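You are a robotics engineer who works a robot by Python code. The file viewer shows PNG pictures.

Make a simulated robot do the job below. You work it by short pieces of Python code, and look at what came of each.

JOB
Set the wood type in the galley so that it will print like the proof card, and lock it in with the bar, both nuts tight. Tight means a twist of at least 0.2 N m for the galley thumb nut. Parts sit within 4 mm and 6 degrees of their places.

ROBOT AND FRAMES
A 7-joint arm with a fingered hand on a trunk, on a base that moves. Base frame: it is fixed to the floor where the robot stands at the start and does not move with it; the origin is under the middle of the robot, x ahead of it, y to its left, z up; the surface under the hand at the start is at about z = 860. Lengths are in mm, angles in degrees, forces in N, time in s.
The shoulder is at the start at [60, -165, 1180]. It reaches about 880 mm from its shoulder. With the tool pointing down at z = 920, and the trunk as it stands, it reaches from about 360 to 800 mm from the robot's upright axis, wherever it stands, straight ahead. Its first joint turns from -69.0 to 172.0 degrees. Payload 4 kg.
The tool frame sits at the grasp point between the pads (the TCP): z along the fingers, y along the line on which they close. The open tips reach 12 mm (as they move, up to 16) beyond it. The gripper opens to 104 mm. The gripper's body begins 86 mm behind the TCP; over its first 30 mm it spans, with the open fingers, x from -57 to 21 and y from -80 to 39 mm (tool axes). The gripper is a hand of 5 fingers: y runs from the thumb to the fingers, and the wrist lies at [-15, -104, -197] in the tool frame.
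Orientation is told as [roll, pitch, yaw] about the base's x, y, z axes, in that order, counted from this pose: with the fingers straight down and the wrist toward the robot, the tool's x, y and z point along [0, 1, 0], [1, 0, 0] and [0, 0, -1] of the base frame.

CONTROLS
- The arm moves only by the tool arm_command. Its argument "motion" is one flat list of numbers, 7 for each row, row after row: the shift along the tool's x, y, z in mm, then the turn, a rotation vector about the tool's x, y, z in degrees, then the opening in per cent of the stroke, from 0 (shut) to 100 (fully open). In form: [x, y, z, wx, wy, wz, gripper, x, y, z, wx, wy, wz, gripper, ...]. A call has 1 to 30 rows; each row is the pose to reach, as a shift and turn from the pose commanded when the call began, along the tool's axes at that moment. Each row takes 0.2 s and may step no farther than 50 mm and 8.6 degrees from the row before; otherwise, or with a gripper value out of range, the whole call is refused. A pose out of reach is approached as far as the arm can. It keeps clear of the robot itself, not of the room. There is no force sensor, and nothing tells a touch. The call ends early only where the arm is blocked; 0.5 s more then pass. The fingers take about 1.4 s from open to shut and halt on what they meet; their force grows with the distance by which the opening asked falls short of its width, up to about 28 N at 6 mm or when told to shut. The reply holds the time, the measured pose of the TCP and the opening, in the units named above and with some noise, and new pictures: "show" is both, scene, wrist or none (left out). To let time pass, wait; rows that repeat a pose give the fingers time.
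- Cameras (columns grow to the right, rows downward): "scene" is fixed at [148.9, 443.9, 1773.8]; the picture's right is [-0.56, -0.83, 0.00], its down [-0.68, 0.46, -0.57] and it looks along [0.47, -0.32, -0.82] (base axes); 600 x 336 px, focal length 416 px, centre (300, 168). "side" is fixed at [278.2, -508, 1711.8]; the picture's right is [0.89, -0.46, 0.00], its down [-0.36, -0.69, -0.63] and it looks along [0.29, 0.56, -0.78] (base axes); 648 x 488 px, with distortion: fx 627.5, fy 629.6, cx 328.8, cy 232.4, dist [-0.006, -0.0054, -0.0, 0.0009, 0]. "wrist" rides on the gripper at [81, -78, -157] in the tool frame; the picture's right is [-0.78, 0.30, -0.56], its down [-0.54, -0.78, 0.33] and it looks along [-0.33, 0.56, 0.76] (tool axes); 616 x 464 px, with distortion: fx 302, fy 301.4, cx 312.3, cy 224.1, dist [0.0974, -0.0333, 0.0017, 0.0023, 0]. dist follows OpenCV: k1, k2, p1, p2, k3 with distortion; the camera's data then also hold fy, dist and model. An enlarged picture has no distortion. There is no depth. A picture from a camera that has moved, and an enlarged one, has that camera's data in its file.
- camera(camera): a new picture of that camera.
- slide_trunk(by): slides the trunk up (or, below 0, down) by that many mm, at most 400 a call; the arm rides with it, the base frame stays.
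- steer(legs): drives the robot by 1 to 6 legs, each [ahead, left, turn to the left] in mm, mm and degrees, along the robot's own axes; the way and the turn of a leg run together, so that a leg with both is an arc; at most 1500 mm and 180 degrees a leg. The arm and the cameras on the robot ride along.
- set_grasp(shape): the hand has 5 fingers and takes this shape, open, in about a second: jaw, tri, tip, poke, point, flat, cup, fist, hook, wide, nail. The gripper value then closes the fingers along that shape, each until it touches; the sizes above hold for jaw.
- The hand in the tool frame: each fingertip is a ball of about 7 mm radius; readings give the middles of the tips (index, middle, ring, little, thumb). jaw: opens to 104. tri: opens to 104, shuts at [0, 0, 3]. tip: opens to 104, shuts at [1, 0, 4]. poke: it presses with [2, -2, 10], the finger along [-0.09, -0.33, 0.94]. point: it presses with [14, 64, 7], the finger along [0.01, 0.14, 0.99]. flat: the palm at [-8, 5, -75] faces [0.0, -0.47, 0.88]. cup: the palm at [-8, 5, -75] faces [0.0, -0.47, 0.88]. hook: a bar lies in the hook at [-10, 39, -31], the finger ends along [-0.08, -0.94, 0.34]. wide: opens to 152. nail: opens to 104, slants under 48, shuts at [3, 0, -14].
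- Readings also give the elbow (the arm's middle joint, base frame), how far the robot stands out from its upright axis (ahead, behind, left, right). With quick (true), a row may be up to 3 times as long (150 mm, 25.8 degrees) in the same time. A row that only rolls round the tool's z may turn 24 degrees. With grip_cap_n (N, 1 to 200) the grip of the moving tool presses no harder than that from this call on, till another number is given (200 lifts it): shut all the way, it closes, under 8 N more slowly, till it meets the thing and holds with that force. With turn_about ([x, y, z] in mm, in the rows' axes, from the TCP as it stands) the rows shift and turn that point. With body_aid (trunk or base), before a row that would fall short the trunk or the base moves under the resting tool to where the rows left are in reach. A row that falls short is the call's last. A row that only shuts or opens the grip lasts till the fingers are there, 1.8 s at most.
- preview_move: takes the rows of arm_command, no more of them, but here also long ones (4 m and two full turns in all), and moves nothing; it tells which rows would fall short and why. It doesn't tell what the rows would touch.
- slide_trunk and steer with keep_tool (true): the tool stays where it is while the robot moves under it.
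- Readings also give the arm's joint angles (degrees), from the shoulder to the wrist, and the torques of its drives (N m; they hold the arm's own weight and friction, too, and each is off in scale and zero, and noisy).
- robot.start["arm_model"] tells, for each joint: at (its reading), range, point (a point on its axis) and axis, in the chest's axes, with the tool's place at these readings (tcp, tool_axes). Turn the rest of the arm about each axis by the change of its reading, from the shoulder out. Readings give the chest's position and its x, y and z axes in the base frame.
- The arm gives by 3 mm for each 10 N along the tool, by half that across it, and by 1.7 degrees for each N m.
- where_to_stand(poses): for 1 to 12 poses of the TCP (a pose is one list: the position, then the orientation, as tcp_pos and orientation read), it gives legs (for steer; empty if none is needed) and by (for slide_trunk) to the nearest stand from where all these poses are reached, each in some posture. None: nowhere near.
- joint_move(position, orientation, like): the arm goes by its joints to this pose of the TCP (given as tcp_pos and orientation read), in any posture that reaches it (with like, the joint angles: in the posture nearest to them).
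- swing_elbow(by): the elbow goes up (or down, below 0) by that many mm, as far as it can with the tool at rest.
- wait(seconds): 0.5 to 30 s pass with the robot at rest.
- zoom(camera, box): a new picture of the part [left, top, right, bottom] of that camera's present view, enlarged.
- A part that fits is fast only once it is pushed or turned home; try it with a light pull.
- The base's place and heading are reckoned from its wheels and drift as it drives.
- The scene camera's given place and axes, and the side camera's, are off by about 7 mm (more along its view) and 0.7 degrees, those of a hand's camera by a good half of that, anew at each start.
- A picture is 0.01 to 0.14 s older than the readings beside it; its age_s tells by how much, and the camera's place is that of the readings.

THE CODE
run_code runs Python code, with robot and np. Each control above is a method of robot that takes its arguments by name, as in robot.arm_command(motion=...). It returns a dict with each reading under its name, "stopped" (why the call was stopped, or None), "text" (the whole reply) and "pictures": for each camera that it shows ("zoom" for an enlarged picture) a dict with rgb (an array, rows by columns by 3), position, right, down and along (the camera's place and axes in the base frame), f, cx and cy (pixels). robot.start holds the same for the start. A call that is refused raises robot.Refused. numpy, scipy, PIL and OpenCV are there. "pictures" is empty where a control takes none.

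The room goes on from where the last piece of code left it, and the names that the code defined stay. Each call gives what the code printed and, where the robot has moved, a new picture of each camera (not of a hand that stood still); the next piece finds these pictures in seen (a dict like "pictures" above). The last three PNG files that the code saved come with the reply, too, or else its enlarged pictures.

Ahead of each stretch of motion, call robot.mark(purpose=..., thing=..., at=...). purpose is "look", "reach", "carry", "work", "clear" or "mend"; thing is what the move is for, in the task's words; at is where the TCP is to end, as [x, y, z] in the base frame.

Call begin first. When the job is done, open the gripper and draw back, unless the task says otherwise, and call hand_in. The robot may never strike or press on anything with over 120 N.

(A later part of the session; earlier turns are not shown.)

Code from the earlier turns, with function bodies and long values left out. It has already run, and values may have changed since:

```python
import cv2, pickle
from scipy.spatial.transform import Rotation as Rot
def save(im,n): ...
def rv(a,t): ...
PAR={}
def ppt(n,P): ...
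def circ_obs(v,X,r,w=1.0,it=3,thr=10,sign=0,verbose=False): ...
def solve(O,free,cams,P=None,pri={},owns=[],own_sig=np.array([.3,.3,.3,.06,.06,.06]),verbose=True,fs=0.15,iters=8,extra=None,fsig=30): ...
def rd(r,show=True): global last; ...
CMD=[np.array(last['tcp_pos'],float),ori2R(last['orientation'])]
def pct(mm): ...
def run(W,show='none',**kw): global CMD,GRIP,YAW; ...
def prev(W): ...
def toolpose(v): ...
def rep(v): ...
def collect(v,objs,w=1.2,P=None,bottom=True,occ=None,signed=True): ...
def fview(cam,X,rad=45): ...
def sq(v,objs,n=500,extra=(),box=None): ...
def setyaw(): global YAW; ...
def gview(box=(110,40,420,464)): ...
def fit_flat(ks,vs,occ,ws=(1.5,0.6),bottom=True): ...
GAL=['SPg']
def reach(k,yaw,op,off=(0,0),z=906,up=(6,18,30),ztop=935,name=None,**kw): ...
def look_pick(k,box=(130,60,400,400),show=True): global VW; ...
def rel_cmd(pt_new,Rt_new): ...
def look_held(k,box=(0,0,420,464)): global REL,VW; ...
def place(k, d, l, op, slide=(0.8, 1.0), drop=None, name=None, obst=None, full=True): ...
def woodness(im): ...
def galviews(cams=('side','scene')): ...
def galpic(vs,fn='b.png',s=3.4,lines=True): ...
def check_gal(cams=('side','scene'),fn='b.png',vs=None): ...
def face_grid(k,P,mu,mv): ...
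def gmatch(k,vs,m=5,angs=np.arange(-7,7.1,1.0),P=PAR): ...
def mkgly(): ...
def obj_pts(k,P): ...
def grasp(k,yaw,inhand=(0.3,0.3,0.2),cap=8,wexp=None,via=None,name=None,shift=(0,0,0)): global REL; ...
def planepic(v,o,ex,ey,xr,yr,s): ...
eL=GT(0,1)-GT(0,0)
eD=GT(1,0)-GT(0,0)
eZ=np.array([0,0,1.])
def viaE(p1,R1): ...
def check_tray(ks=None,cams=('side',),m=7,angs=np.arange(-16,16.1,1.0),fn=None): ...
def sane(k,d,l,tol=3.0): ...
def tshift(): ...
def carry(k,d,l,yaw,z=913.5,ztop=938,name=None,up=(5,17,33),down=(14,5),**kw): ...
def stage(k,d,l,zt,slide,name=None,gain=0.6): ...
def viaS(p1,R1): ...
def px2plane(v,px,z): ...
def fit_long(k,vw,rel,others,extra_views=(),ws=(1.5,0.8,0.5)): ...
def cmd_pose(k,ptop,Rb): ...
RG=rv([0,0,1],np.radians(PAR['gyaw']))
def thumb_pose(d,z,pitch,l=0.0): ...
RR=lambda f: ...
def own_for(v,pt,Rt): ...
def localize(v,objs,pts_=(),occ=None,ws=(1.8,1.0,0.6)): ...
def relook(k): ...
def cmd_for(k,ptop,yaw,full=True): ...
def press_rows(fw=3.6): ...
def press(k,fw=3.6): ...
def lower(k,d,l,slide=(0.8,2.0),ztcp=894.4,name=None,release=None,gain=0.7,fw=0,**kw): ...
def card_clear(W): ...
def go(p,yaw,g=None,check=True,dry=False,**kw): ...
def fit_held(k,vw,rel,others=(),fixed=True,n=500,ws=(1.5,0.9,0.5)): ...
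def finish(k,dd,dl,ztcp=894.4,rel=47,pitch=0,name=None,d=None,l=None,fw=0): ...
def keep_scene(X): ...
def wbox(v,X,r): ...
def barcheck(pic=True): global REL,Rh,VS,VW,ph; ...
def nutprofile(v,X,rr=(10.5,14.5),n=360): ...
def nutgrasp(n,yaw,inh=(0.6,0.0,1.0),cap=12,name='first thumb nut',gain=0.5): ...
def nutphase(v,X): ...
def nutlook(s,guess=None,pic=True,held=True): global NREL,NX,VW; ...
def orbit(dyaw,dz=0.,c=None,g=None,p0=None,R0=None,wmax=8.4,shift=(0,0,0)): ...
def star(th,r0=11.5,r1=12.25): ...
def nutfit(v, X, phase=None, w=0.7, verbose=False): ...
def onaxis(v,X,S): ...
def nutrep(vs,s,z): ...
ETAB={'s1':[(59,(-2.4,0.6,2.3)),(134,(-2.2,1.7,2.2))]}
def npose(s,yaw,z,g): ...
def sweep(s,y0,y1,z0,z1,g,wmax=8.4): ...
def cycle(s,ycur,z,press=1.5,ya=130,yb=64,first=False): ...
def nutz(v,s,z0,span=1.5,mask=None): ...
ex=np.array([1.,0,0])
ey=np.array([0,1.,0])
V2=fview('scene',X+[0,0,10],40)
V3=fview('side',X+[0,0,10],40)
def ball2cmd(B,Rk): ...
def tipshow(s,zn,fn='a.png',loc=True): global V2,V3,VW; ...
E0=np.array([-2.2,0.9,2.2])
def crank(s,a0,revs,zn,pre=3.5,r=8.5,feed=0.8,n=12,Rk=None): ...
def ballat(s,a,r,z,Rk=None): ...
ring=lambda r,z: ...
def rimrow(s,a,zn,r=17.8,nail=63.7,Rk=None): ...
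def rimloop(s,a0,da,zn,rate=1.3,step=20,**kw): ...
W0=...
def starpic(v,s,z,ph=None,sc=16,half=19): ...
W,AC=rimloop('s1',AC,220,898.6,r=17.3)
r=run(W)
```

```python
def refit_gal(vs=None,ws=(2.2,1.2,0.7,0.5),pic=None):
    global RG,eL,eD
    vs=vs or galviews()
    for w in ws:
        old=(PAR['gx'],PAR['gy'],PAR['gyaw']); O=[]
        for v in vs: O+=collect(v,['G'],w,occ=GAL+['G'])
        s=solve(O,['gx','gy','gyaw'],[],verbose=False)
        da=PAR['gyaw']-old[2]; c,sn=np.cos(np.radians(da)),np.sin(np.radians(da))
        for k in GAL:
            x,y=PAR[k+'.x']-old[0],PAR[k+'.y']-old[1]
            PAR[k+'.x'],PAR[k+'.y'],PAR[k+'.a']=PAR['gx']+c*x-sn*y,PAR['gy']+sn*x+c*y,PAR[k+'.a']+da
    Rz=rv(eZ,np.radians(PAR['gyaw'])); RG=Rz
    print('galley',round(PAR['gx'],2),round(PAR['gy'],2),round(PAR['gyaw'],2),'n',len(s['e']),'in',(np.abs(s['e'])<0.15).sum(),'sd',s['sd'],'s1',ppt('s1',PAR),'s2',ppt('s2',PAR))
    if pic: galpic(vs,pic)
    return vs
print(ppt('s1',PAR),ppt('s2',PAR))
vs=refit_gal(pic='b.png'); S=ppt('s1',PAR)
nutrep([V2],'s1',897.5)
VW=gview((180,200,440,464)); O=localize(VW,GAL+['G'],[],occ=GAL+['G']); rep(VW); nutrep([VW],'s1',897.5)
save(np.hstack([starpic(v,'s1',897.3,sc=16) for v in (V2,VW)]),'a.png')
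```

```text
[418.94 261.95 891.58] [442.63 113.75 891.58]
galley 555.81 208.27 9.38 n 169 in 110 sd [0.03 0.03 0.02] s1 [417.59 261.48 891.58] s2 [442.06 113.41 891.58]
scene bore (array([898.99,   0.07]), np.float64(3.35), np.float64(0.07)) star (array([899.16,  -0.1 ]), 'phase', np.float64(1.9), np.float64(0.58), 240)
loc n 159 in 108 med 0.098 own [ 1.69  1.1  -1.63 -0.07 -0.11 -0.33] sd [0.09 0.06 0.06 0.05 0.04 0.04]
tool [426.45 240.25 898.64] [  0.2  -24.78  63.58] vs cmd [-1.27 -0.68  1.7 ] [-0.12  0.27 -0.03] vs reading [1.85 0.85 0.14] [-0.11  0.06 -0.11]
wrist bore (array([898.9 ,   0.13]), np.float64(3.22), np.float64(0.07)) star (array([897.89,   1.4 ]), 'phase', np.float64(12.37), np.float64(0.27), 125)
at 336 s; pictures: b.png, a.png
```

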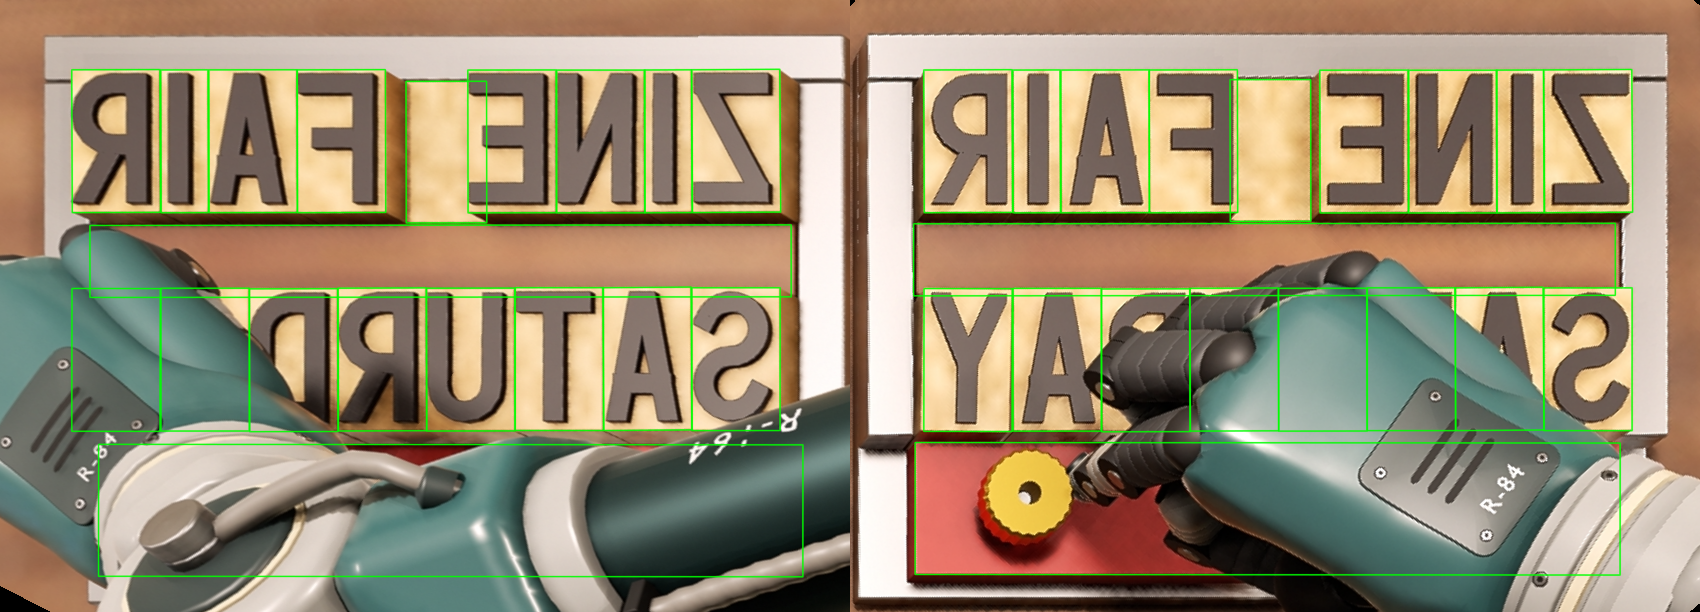

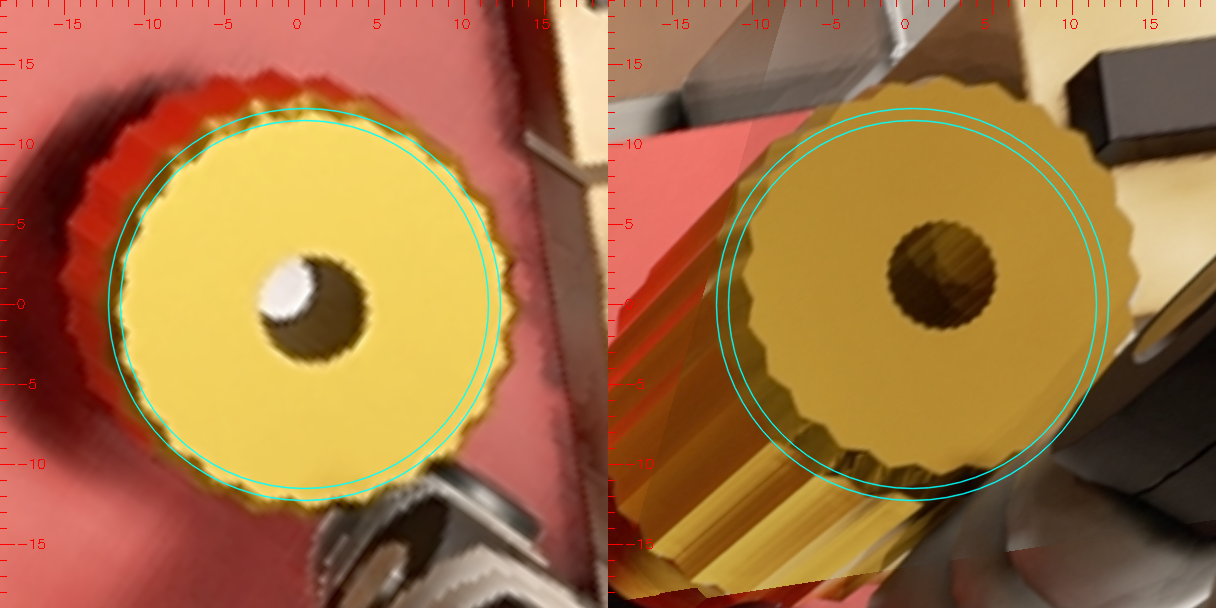

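```python
robot.mark(purpose='mend',thing='first thumb nut',at=[float(S[0]),float(S[1]),918.])
p1,R1,_=npose('s1',128,917,100); p0=CMD[0].copy(); R0=CMD[1].copy()
w=Rot.from_matrix(R1@R0.T).as_rotvec(); print(np.degrees(np.linalg.norm(w)))
out=np.array([np.cos(np.radians(275)),np.sin(np.radians(275)),0])
W=[(p0+2.5*out+[0,0,1.5],R0,100),(p0+4*out+[0,0,9],Rot.from_rotvec(w*0.04).as_matrix()@R0,100)]
a=W[-1][0]
for i,f in enumerate(np.linspace(0.04,1,10)[1:]):
    u=(i+1)/9; pp=a+(p1-a)*u; pp[2]=a[2]+(p1[2]-a[2])*min(1,u*3.5); W.append((pp,Rot.from_rotvec(w*f).as_matrix()@R0,100))
print(prev(W)[:60],card_clear(W))
r=run(W); YAW=128; setyaw()
r=rd(robot.set_grasp(shape='tip')); GRIP=100; print(r['fingertips'])
```

```text
68.22337196100122
every row is in reach
fingertips at the last pose, as now be [274. 156. 137.]
t 339.1 tcp [417.6, 261.1, 916.0] [0.4, -0.1, 128.0] err [-2.39  0.33  1.21] [-0.17  0.38  0.3 ] w 0.0 tips [2.4, -0.1, 2.5] [5.9, -3.4, -41.3] q [ 110  -10 -145   98   26   18   64] cz 1279.8
t 340.0 stop None tcp [417.1, 261.1, 916.1] [0.3, -0.2, 128.0] w 93.8 q [110.1, -9.5, -145.1, 98.0, 26.2, 17.5, 63.7]
[[0.2, 52.6, 3.8], [-8.8, -4.0, -46.8], [-25.0, -7.1, -55.0], [-37.2, -7.7, -61.7], [1.3, -55.3, 2.3]]
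at 340 s; pictures: scene, wrist, side
```

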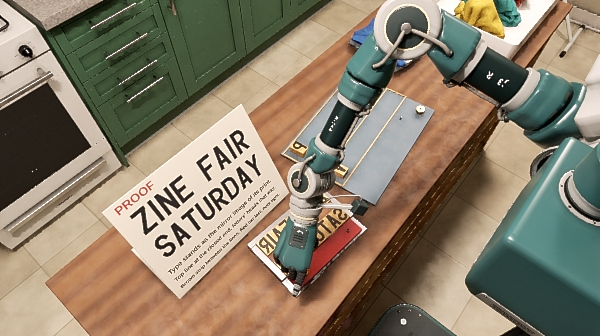

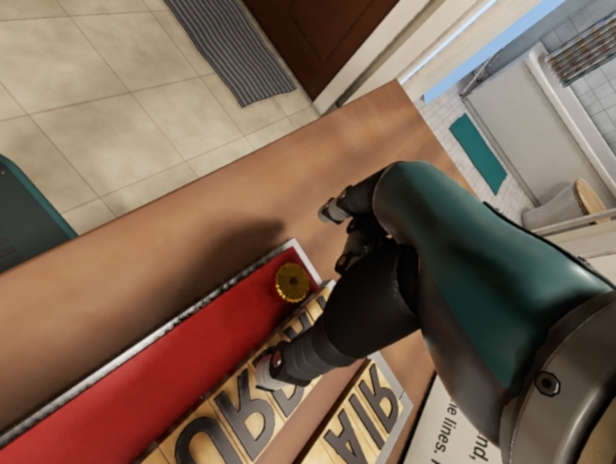

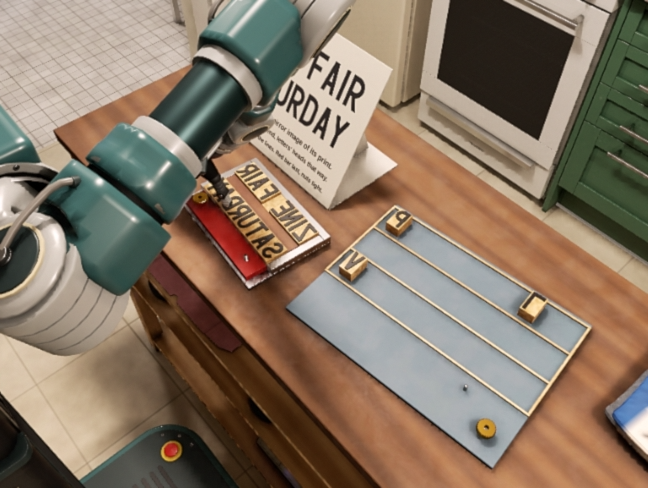

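```python
vs=refit_gal(); S=ppt('s1',PAR)
VW=gview((60,200,440,464)); O=localize(VW,GAL+['G'],[],occ=GAL+['G']); rep(VW)
V3=fview('side',np.r_[S[:2],893],22); nutrep([VW,V3],'s1',899)
th=np.radians(np.arange(0,360,10)); ring=lambda r,z:[(np.r_[S[:2]+r*np.array([np.cos(t),np.sin(t)]),z],0.1) for t in th]
save(np.hstack([sq(V3,[],700,extra=ring(13,889)+ring(9,883.3)),sq(VW,[],700,box=wbox(VW,np.r_[S[:2],893],22),extra=ring(13,889)+ring(9,883.3))]),'a.png')
print(prev(sweep('s1',128,66,900,900,0))[:80]); print(last['text'])
```

```text
galley 555.91 208.31 9.45 n 187 in 122 sd [0.02 0.03 0.02] s1 [417.63 261.37 891.58] s2 [442.26 113.33 891.58]
loc n 200 in 156 med 0.079 own [ 0.22  1.02 -0.04  0.09 -0.    0.09] sd [0.04 0.06 0.1  0.06 0.04 0.03]
tool [417.35 261.47 917.05] [  0.3   -0.2  128.11] vs cmd [-2.64  0.69  2.25] [-0.03  0.36  0.41] vs reading [0.25 0.37 0.95] [-0.    0.    0.11]
wrist bore (array([898.85,   0.15]), np.float64(3.38), np.float64(0.08)) star (array([898.6 ,   0.07]), 'phase', np.float64(14.11), np.float64(0.42), 240)
side bore (array([899.14,  -0.05]), np.float64(3.32), np.float64(0.04)) star (array([899.17,   0.1 ]), 'phase', np.float64(14.38), np.float64(0.51), 240)
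every row is in reach
fingertips at the last pose, as now bent (base frame): [[4
t: 340.0
tcp_pos: [417.1, 261.1, 916.1]
orientation: [0.3, -0.2, 128.0]
gripper_width: 93.8
shape: tip
fingertips: [[0.2, 52.6, 3.8], [-8.8, -4.0, -46.8], [-25.0, -7.1, -55.0], [-37.2, -7.7, -61.7], [1.3, -55.3, 2.3]]
joint angles: [110.1, -9.5, -145.1, 98.0, 26.2, 17.5, 63.7]
joint torques: [10.59, 2.41, 3.41, -1.5, 0.08, 0.35, 0.17]
elbow: [498.3, 4.7, 1377.3]
trunk travel left (down, up): [-775.0, 135.0]
robot x, y, heading: [103.3, 8.4, 14.9]
stands out: [470.0, 240.0, 240.0, 240.0]
chest position: [109.0, 6.1, 1279.8]
chest axes: [[0.9671, 0.2545, -0.0027], [-0.2545, 0.9671, 0.0004], [0.0027, 0.0003, 1.0]]
at 340 s; pictures: scene, wrist, side, a.png
```

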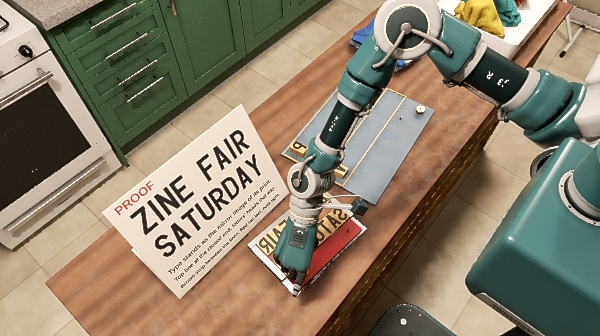

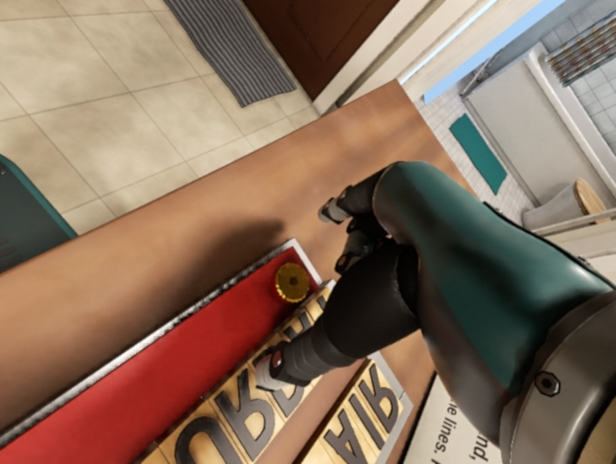

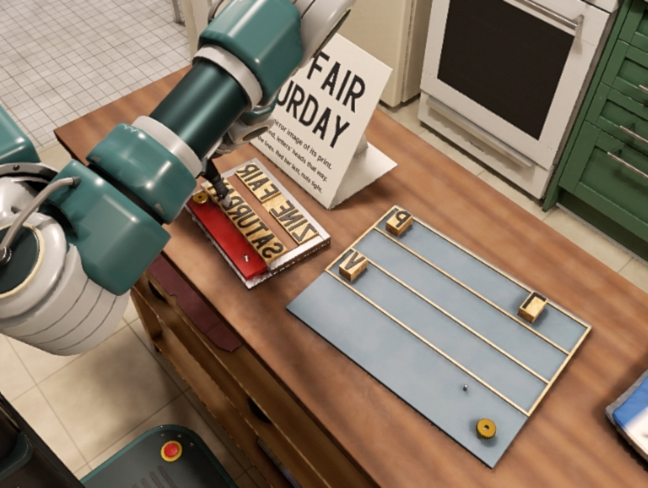

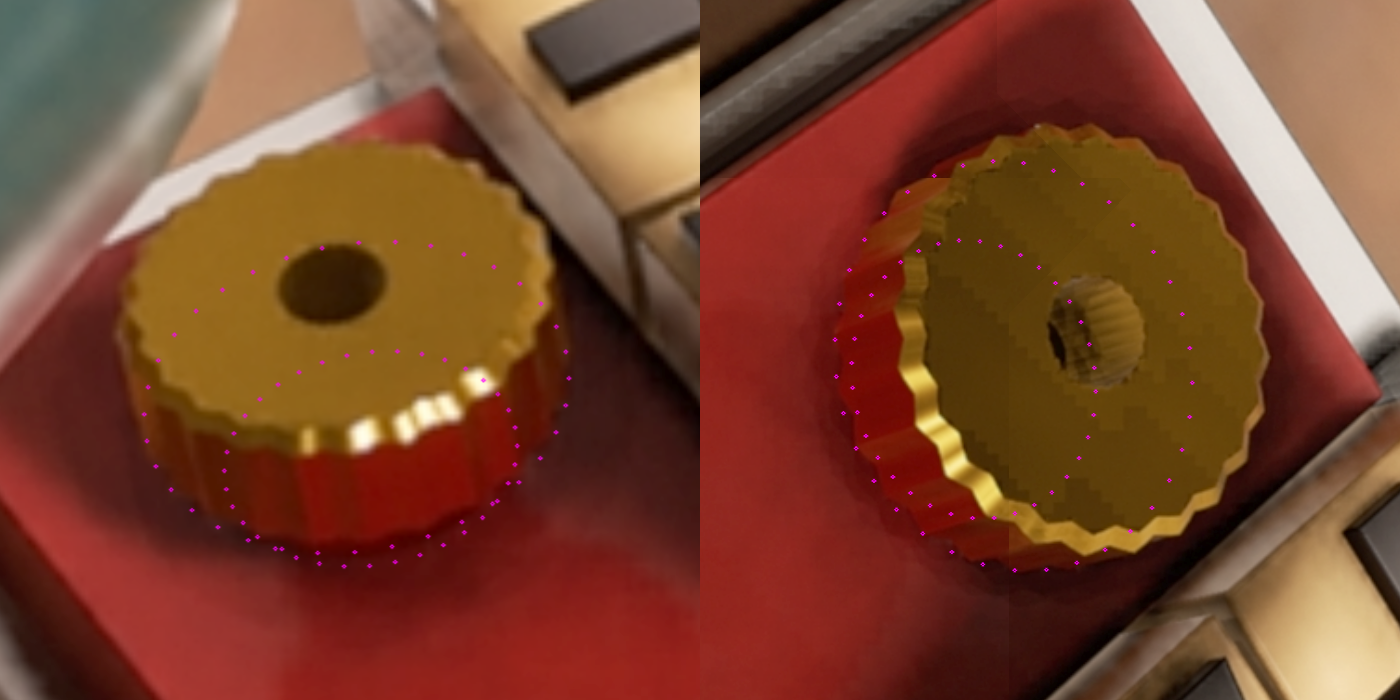

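```python
ETAB['s1']=[(59,(-2.4,0.6,2.3)),(134,(-2.5,0.9,2.2))]
def quicklook(s,z,cams=('side','scene'),wrist=True):
    global VW
    S=ppt(s,PAR); vs=[fview(c,np.r_[S[:2],z],20) for c in cams]
    if wrist:
        VW=gview((250,235,354,313)); VW.own=np.zeros(6); p,R=toolpose(VW); X=np.r_[S[:2],z]; o=circ_obs(VW,X,3.4,1.8)
        if o is not None:
            f=nutfit(VW,o[1]); print('wrist: nut in tool',R.T@(o[1]-p),'phase',f and round(f[1],1),'rel to hand',f and round((f[1]-last['orientation'][2])%15,1))
    nutrep(vs,s,z); print('torq',last['joint torques']); return vs
robot.mark(purpose='work',thing='first thumb nut',at=[float(S[0]),float(S[1]),899.5])
W=[npose('s1',128,915,pct(70)),npose('s1',128,913,pct(45)),npose('s1',128,911,pct(32)),npose('s1',128,909,pct(32)),npose('s1',128,905,pct(32)),npose('s1',128,901,pct(32)),npose('s1',128,899.5,pct(32)),npose('s1',128,899.5,0)]
r=run(W,grip_cap_n=20); setyaw(); vs0=quicklook('s1',899.1); W0=VW
r=run(sweep('s1',128,106,899,899,0)); setyaw(); vs1=quicklook('s1',899.1); W1=VW
X=np.r_[S[:2],899]
save(np.vstack([np.hstack([sq(v[0],[],450),sq(v[1],[],450),sq(w,[],450,box=(272,243,336,307))]) for v,w in((vs0,W0),(vs1,W1))]),'a.png')
```

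```text
t 343.0 tcp [415.4, 264.1, 899.3] [0.3, -0.2, 128.0] err [-4.91  2.7   2.01] [-0.03  0.36  0.3 ] w 21.0 tips [-0.9, 14.7, 4.3] [-0.3, -19.5, 2.7] q [ 106   -8 -143   96   14   16   73] cz 1278.6
wrist: nut in tool [ 1.12 -1.72  0.11] phase 14.0 rel to hand 6.0
side bore (array([900.5 ,  -0.12]), np.float64(2.82), np.float64(0.09)) star (array([899.13,  -0.12]), 'phase', np.float64(13.68), np.float64(0.36), 57)
scene bore (array([906.  ,   4.11]), np.float64(7.4), np.float64(0.4)) star None
torq [10.72, 1.96, 3.7, -1.14, 0.11, 0.22, 0.17]
t 344.2 tcp [416.9, 261.6, 898.4] [0.3, -0.1, 105.9] err [-3.7   0.25  1.64] [0.01 0.32 0.2 ] w 18.8 tips [1.0, 14.1, 4.2] [-2.4, -19.1, 2.3] q [ 104   -3 -140  105   17   -5   84] cz 1279.2
wrist: nut in tool [ 0.42 -1.   -0.04] phase 12.1 rel to hand 11.2
side bore (array([899.79,  -0.28]), np.float64(3.29), np.float64(0.16)) star None
scene bore (array([897.54,   0.72]), np.float64(3.56), np.float64(0.5)) star (array([897.87,  -1.12]), 'phase', np.float64(9.56), np.float64(0.39), 37)
torq [10.22, 2.1, 3.49, 0.69, -0.11, 0.27, 0.15]
at 344 s; pictures: scene, wrist, side, a.png
```

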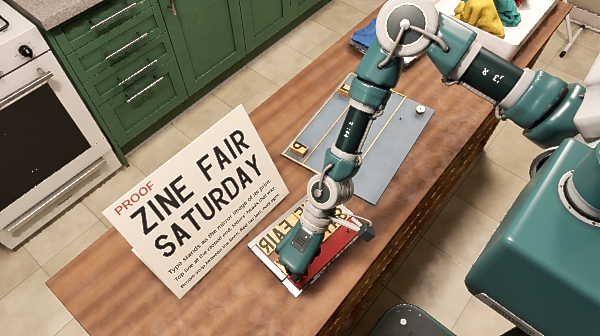

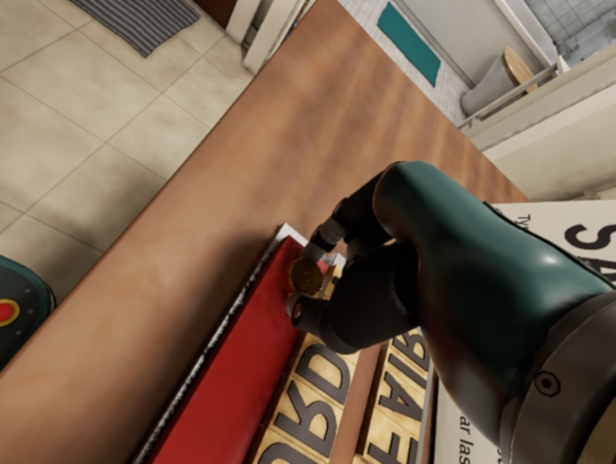

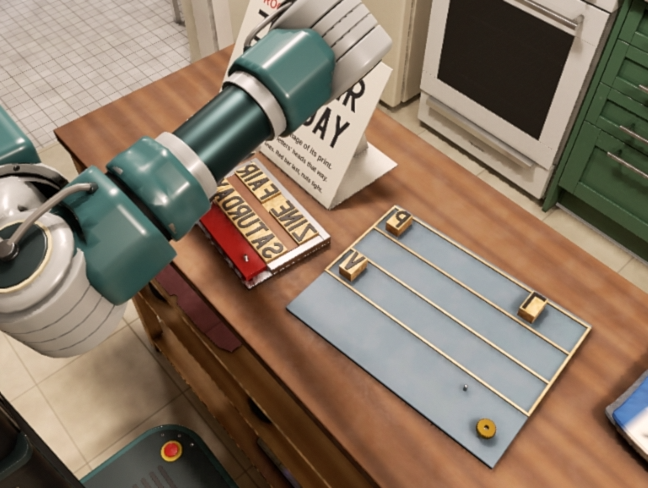

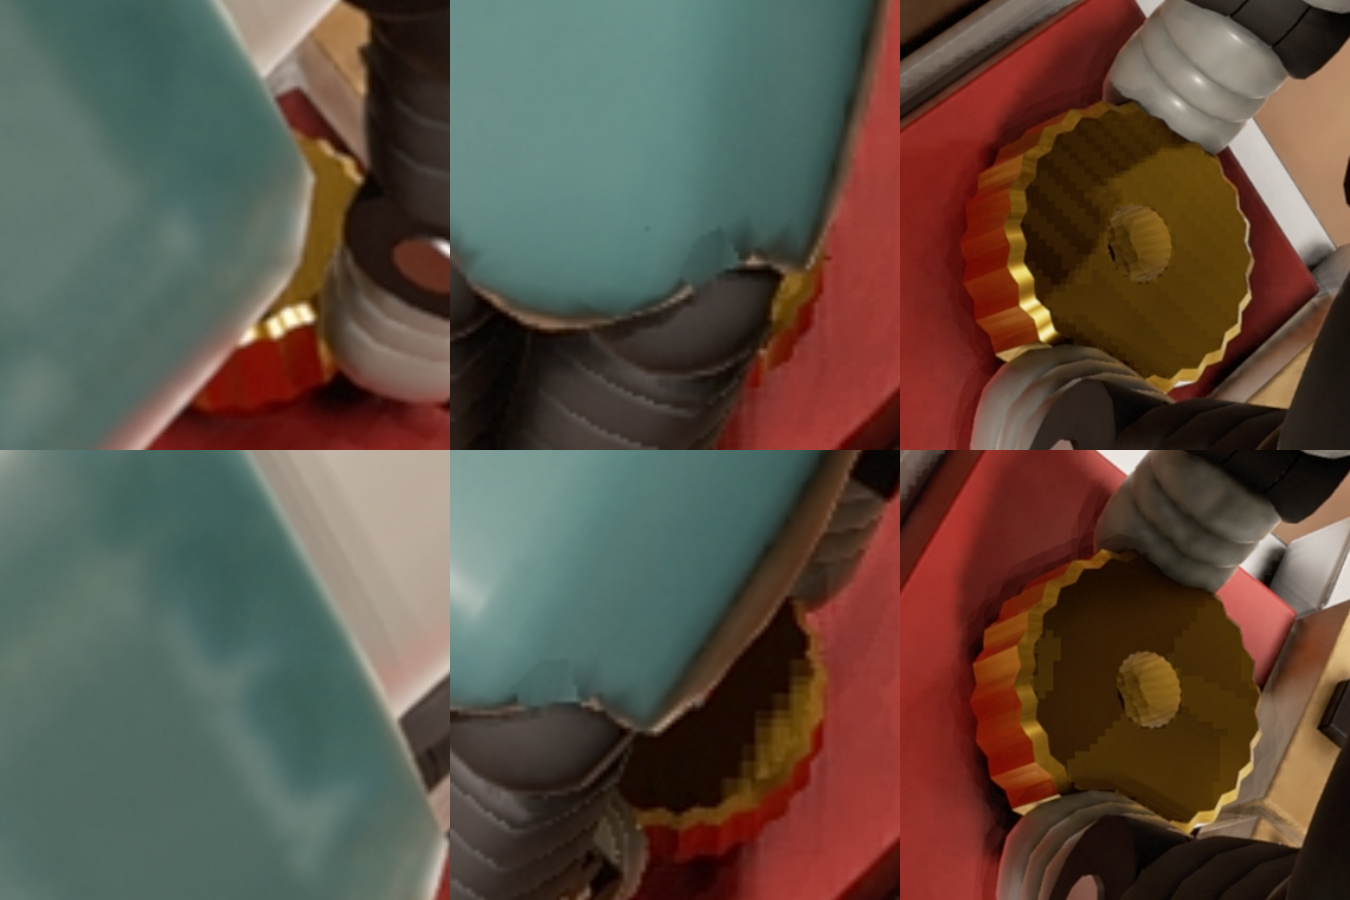

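```python
r=run(sweep('s1',106,84,899,899,0)); setyaw(); vs2=quicklook('s1',899.1); W2=VW
save(np.hstack([sq(vs2[0],[],450),sq(vs2[1],[],450),sq(W2,[],450,box=(272,243,336,307))]),'a.png')
```

```text
t 345.2 tcp [417.3, 261.4, 897.5] [0.4, 0.1, 84.1] err [-3.53  0.21  0.77] [-0.06  0.41  0.4 ] w 19.9 tips [0.3, 14.6, 4.3] [-0.5, -18.5, 2.8] q [  95    4 -130  111   30  -30   79] cz 1283.9
wrist: nut in tool [ 0.82 -0.91  0.02] phase 14.5 rel to hand 5.4
side bore (array([898.98,   0.42]), np.float64(1.26), np.float64(0.13)) star None
scene bore (array([898.74,   0.07]), np.float64(3.37), np.float64(0.04)) star (array([899.06,   0.5 ]), 'phase', np.float64(13.83), np.float64(0.36), 98)
torq [10.0, 0.92, 3.92, 2.48, -0.1, 0.28, 0.17]
at 345 s; pictures: scene, wrist, side, a.png
```

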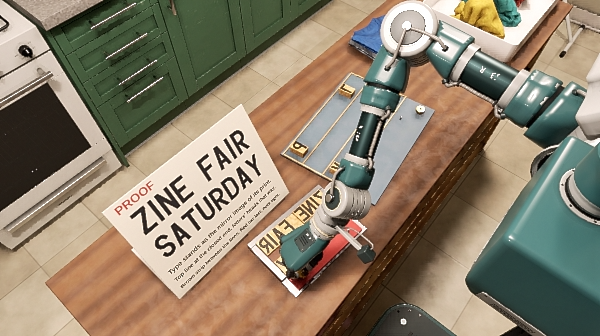

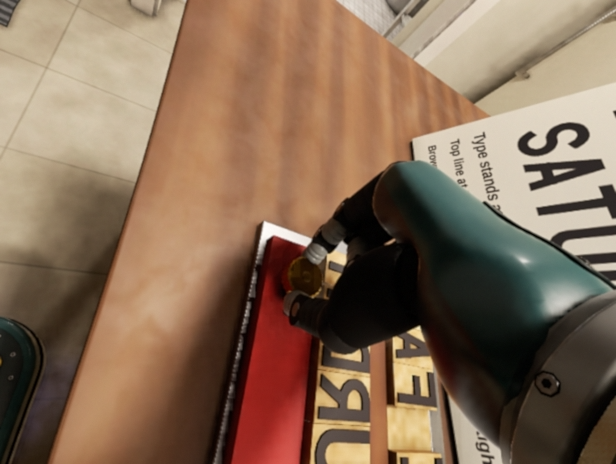

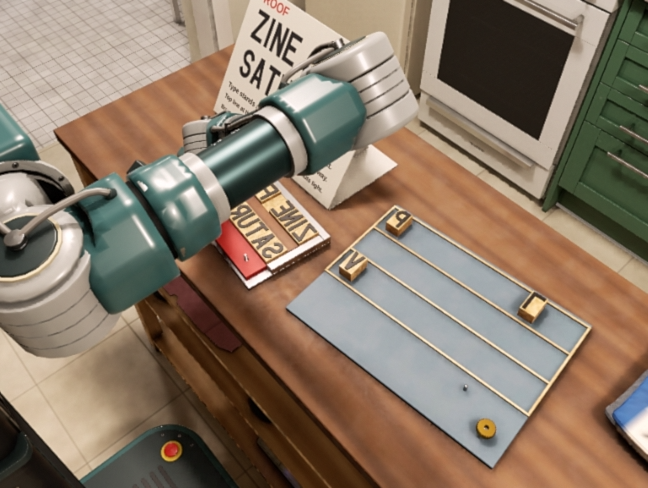

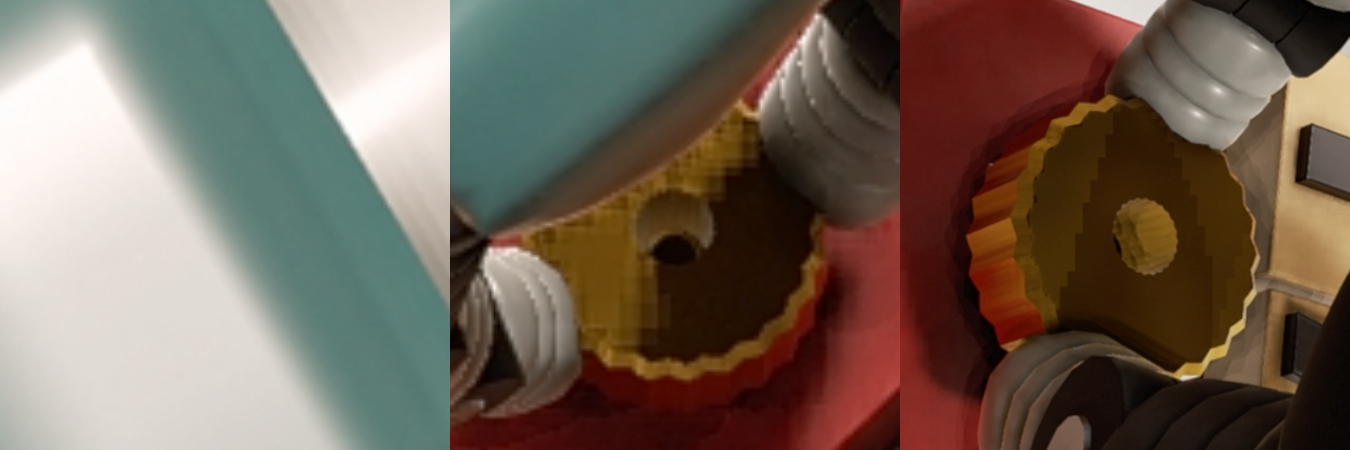

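```python
WS=[W0,W1,W2]
for y0,y1 in ((84,78),(78,72),(72,66)):
    r=run(sweep('s1',y0,y1,899,899,0)); setyaw(); v=quicklook('s1',899.0,cams=('scene',)); WS.append(VW)
    t=np.array(r['fingertips']); print('twist',round(np.degrees((t[0,0]-t[4,0])/(t[0,1]-t[4,1])),1))
ims=[sq(w,[],500,box=(276,247,332,303)) for w in WS]
save(np.vstack([np.hstack(ims[:3]),np.hstack(ims[3:])]),'a.png')
```

```text
t 345.8 tcp [417.3, 261.3, 897.7] [0.2, 0.1, 78.0] err [-3.57  0.16  0.97] [-0.06  0.22  0.3 ] w 19.9 tips [0.3, 14.6, 4.3] [-0.5, -18.5, 2.8] q [  92    6 -126  112   32  -38   78] cz 1279.1
wrist: nut in tool [ 1.37 -0.8  -0.61] phase 8.1 rel to hand 5.1
scene bore (array([898.77,   0.11]), np.float64(3.39), np.float64(0.05)) star (array([900.5 ,   1.15]), 'phase', np.float64(8.48), np.float64(0.41), 146)
torq [10.25, 0.75, 4.81, 3.33, -0.25, 0.32, 0.2]
twist 1.4
t 346.3 tcp [417.5, 261.0, 897.7] [0.4, 0.2, 72.0] err [-3.4  -0.07  0.98] [-0.07  0.44  0.3 ] w 19.9 tips [0.5, 16.4, 3.8] [-0.5, -18.5, 2.8] q [  87    8 -122  113   31  -46   78] cz 1280.7
wrist: nut in tool [ 0.7  -0.18 -1.13] phase None rel to hand None
scene bore (array([898.73,   0.13]), np.float64(3.43), np.float64(0.04)) star (array([894.75,  -1.57]), 'phase', np.float64(3.64), np.float64(0.28), 47)
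torq [9.8, 0.32, 4.88, 3.73, -0.21, 0.2, 0.16]
twist 1.6
t 346.8 tcp [417.7, 260.8, 898.5] [0.4, 0.0, 65.9] err [-3.23 -0.21  1.79] [0.16 0.36 0.2 ] w 19.9 tips [0.5, 16.4, 3.8] [-0.5, -18.5, 2.8] q [  83   10 -118  114   30  -53   80] cz 1279.8
wrist: nut in tool [0.89 0.04 0.97] phase None rel to hand None
scene bore (array([898.83,   0.12]), np.float64(3.42), np.float64(0.04)) star None
torq [10.08, 0.32, 5.13, 4.54, -0.29, 0.24, 0.11]
twist 1.6
at 347 s; pictures: scene, wrist, side, a.png
```

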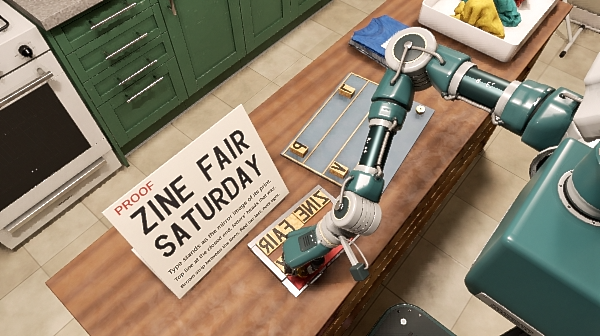

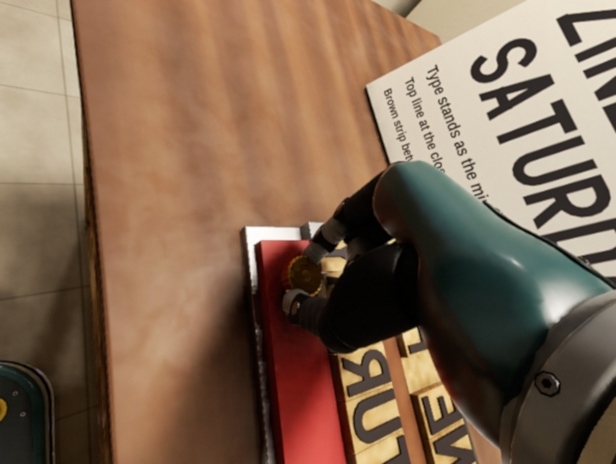

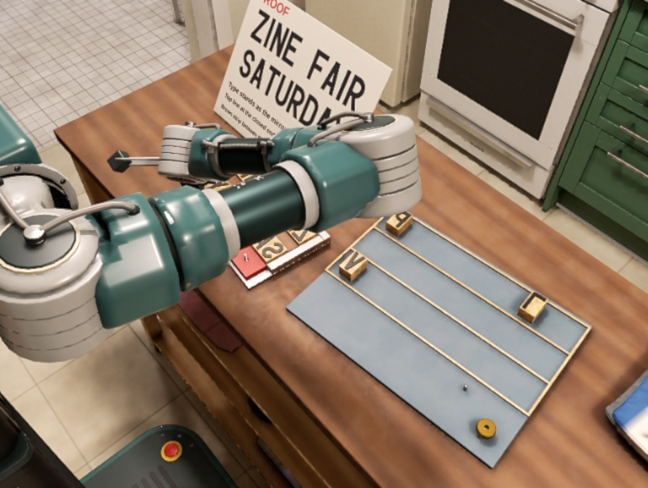

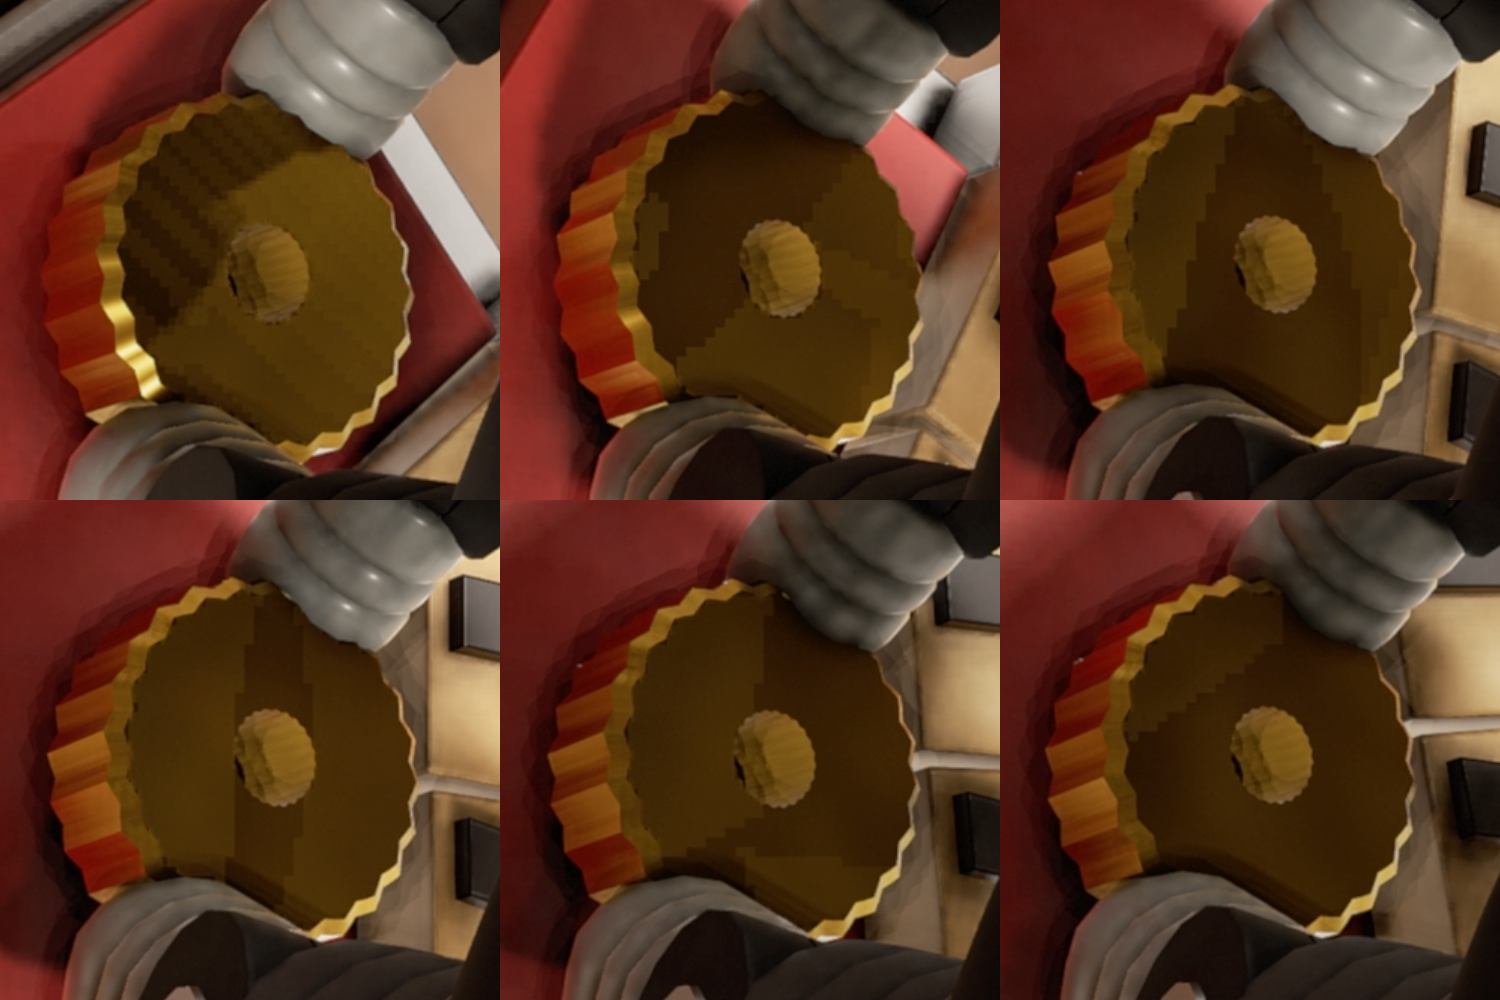

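```python
NC=np.array([0.5,-0.4,0.]); ETAB['s1']=[(59,(-2.6,0.6,2.0)),(134,(-2.8,1.2,2.2))]
OP=pct(31); HIST=[]
def twist():
    t=np.array(last['fingertips']); return round(float(np.degrees((t[0,0]-t[4,0])/(t[0,1]-t[4,1]))),1)
def stroke(s,z,ya=128,yb=66,dz=-0.2,**kw):
    W=[(CMD[0],CMD[1],OP)]+sweep(s,YAW+0.3,ya,z,z,OP)+[npose(s,ya,z,0)]+sweep(s,ya,yb,z,z+dz,0)
    r=run(W,**kw); setyaw(); return r
def zscene(s,z,cam='scene'):
    S=ppt(s,PAR); v=fview(cam,np.r_[S[:2],z],18); o=circ_obs(v,np.r_[S[:2],z],3.38,0.9)
    return (np.round(onaxis(v,o[1],S),2),round(o[2],2),round(o[3],2)) if o else None
zn=898.8
robot.mark(purpose='work',thing='first thumb nut',at=[float(S[0]),float(S[1]),897.])
for i in range(3):
    r=stroke('s1',zn+0.5); zn-=0.17; print('  twist',twist(),zscene('s1',zn))
```

```text
t 353.3 tcp [416.6, 261.0, 899.4] [0.0, -0.2, 65.9] err [-4.27  0.12  2.32] [ 0.18 -0.08  0.2 ] w 13.9 tips [0.3, 14.8, 5.5] [0.3, -18.0, 3.1] q [  67   15 -103  114   29  -62   62] cz 1279.4
  twist 0.0 (array([898.44,   0.11]), np.float64(3.38), np.float64(0.09))
t 358.9 tcp [416.8, 261.8, 897.6] [0.0, -0.3, 65.6] err [-4.07  0.92  0.69] [ 0.27 -0.12 -0.1 ] w 18.5 tips [1.2, 15.3, 3.6] [0.3, -18.0, 3.1] q [  66   15 -102  114   29  -63   62] cz 1278.6
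  twist 1.5 (array([898.27,   0.09]), np.float64(3.4), np.float64(0.06))
t 364.8 tcp [417.1, 261.5, 897.8] [0.3, -0.4, 65.7] err [-3.77  0.62  1.06] [0.49 0.11 0.  ] w 18.9 tips [0.3, 15.8, 3.7] [2.6, -18.1, 3.3] q [  66   15 -102  114   29  -63   62] cz 1278.7
  twist -3.9 (array([898.17,   0.09]), np.float64(3.38), np.float64(0.08))
at 365 s; pictures: scene, wrist, side, 2753_zoom.png, 2755_zoom.png, 2757_zoom.png
```

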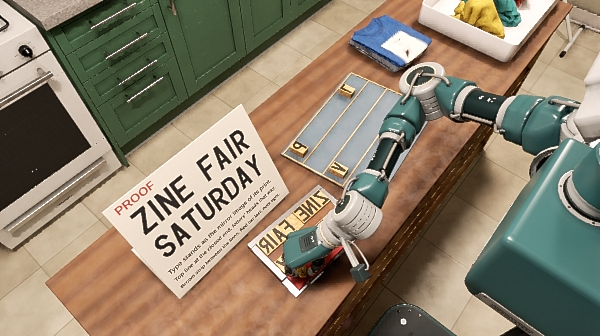

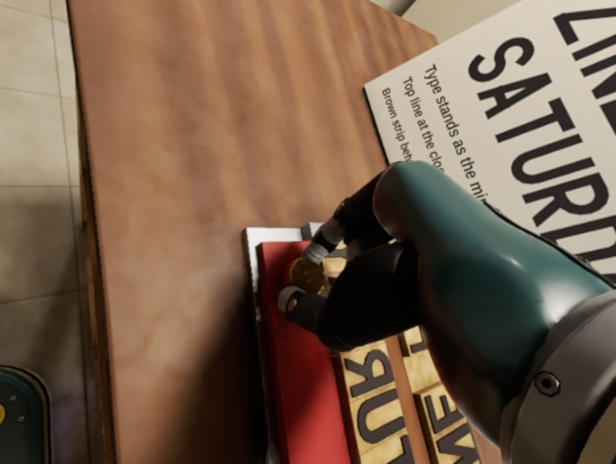

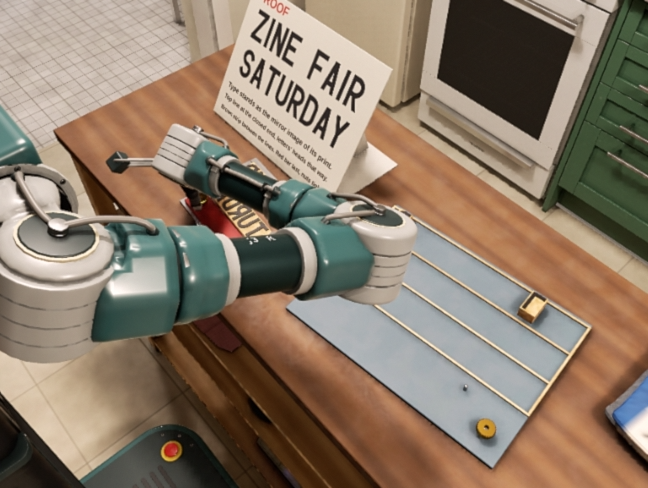

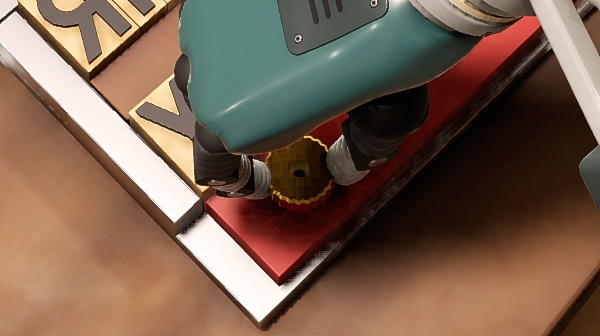

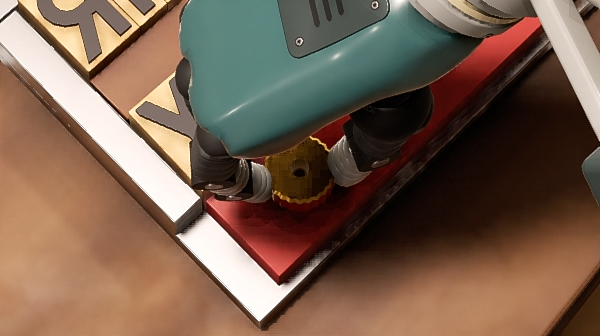

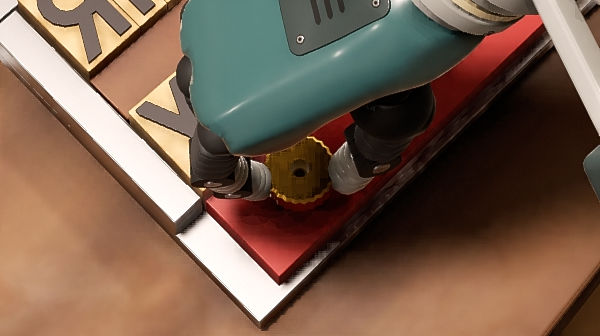

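```python
def rundown(s,n,zstop,**kw):
    global zn
    for i in range(n):
        r=stroke(s,zn+0.6,**(kw if i==0 else {k:v for k,v in kw.items() if k!='grip_cap_n'})); q=zscene(s,zn-0.17); print('  twist',twist(),q); HIST.append((s,r['t'],q))
        good=q is not None and q[2]<0.16 and abs(q[1]-3.38)<0.15
        zn=0.5*(zn-0.17)+0.5*q[0][0] if good else zn-0.17
        if good and abs(q[0][1])>0.6: print('moved'); break
        if zn<zstop: break
zn=898.15
robot.mark(purpose='work',thing='first thumb nut',at=[float(S[0]),float(S[1]),897.])
rundown('s1',7,896.0,grip_cap_n=15)
save(sq(fview('scene',np.r_[S[:2],893],50),[],600),'a.png')
```

```text
t 370.6 tcp [417.0, 262.2, 898.1] [0.4, -0.5, 65.6] err [-3.87  1.32  1.57] [ 0.62  0.16 -0.1 ] w 18.0 tips [0.4, 14.7, 4.1] [-0.4, -19.5, 2.8] q [  68   15 -103  114   29  -62   64] cz 1279.0
  twist 1.3 (array([898.05,   0.09]), np.float64(3.4), np.float64(0.08))
t 376.3 tcp [415.5, 262.1, 897.4] [0.1, -0.1, 65.9] err [-5.37  1.22  1.  ] [0.13 0.05 0.2 ] w 20.0 tips [0.7, 15.6, 4.2] [-0.3, -16.9, 3.3] q [  67   15 -103  114   29  -62   62] cz 1279.5
  twist 1.8 (array([897.79,   0.1 ]), np.float64(3.41), np.float64(0.04))
t 382.1 tcp [418.3, 261.7, 898.3] [0.3, -0.3, 65.8] err [-2.57  0.82  2.1 ] [0.4  0.15 0.1 ] w 18.7 tips [2.2, 16.6, 4.0] [-0.3, -16.9, 3.3] q [  66   15 -103  114   29  -62   62] cz 1279.4
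  twist 4.3 (array([897.63,   0.06]), np.float64(3.4), np.float64(0.04))
t 388.0 tcp [418.1, 261.7, 897.9] [0.3, -0.3, 65.8] err [-2.77  0.82  1.88] [0.4  0.15 0.1 ] w 17.3 tips [-0.4, 16.0, 3.7] [-0.3, -16.9, 3.3] q [  66   15 -102  114   29  -62   62] cz 1279.1
  twist -0.2 (array([897.57,   0.11]), np.float64(3.4), np.float64(0.06))
t 394.0 tcp [417.6, 260.8, 897.2] [0.6, -0.2, 65.6] err [-3.27 -0.08  1.3 ] [ 0.43  0.46 -0.1 ] w 19.2 tips [-0.4, 16.0, 3.7] [-1.0, -17.9, 2.6] q [  66   15 -102  114   29  -62   62] cz 1279.8
  twist 1.0 (array([897.35,   0.09]), np.float64(3.36), np.float64(0.09))
t 400.0 tcp [417.7, 261.3, 897.2] [0.2, -0.4, 65.8] err [-3.17  0.42  1.47] [0.45 0.02 0.1 ] w 18.9 tips [1.9, 15.9, 3.2] [0.0, -18.5, 2.3] q [  65   16 -101  114   28  -63   61] cz 1280.2
  twist 3.2 (array([897.13,   0.09]), np.float64(3.38), np.float64(0.07))
t 405.7 tcp [416.7, 261.5, 897.5] [0.2, 0.0, 65.8] err [-4.17  0.62  1.96] [0.08 0.18 0.1 ] w 19.4 tips [0.0, 16.7, 3.8] [0.0, -18.5, 2.3] q [  68   15 -104  114   30  -62   63] cz 1277.5
  twist 0.0 (array([897.16,   0.13]), np.float64(3.42), np.float64(0.05))
at 406 s; pictures: scene, wrist, side, a.png
```

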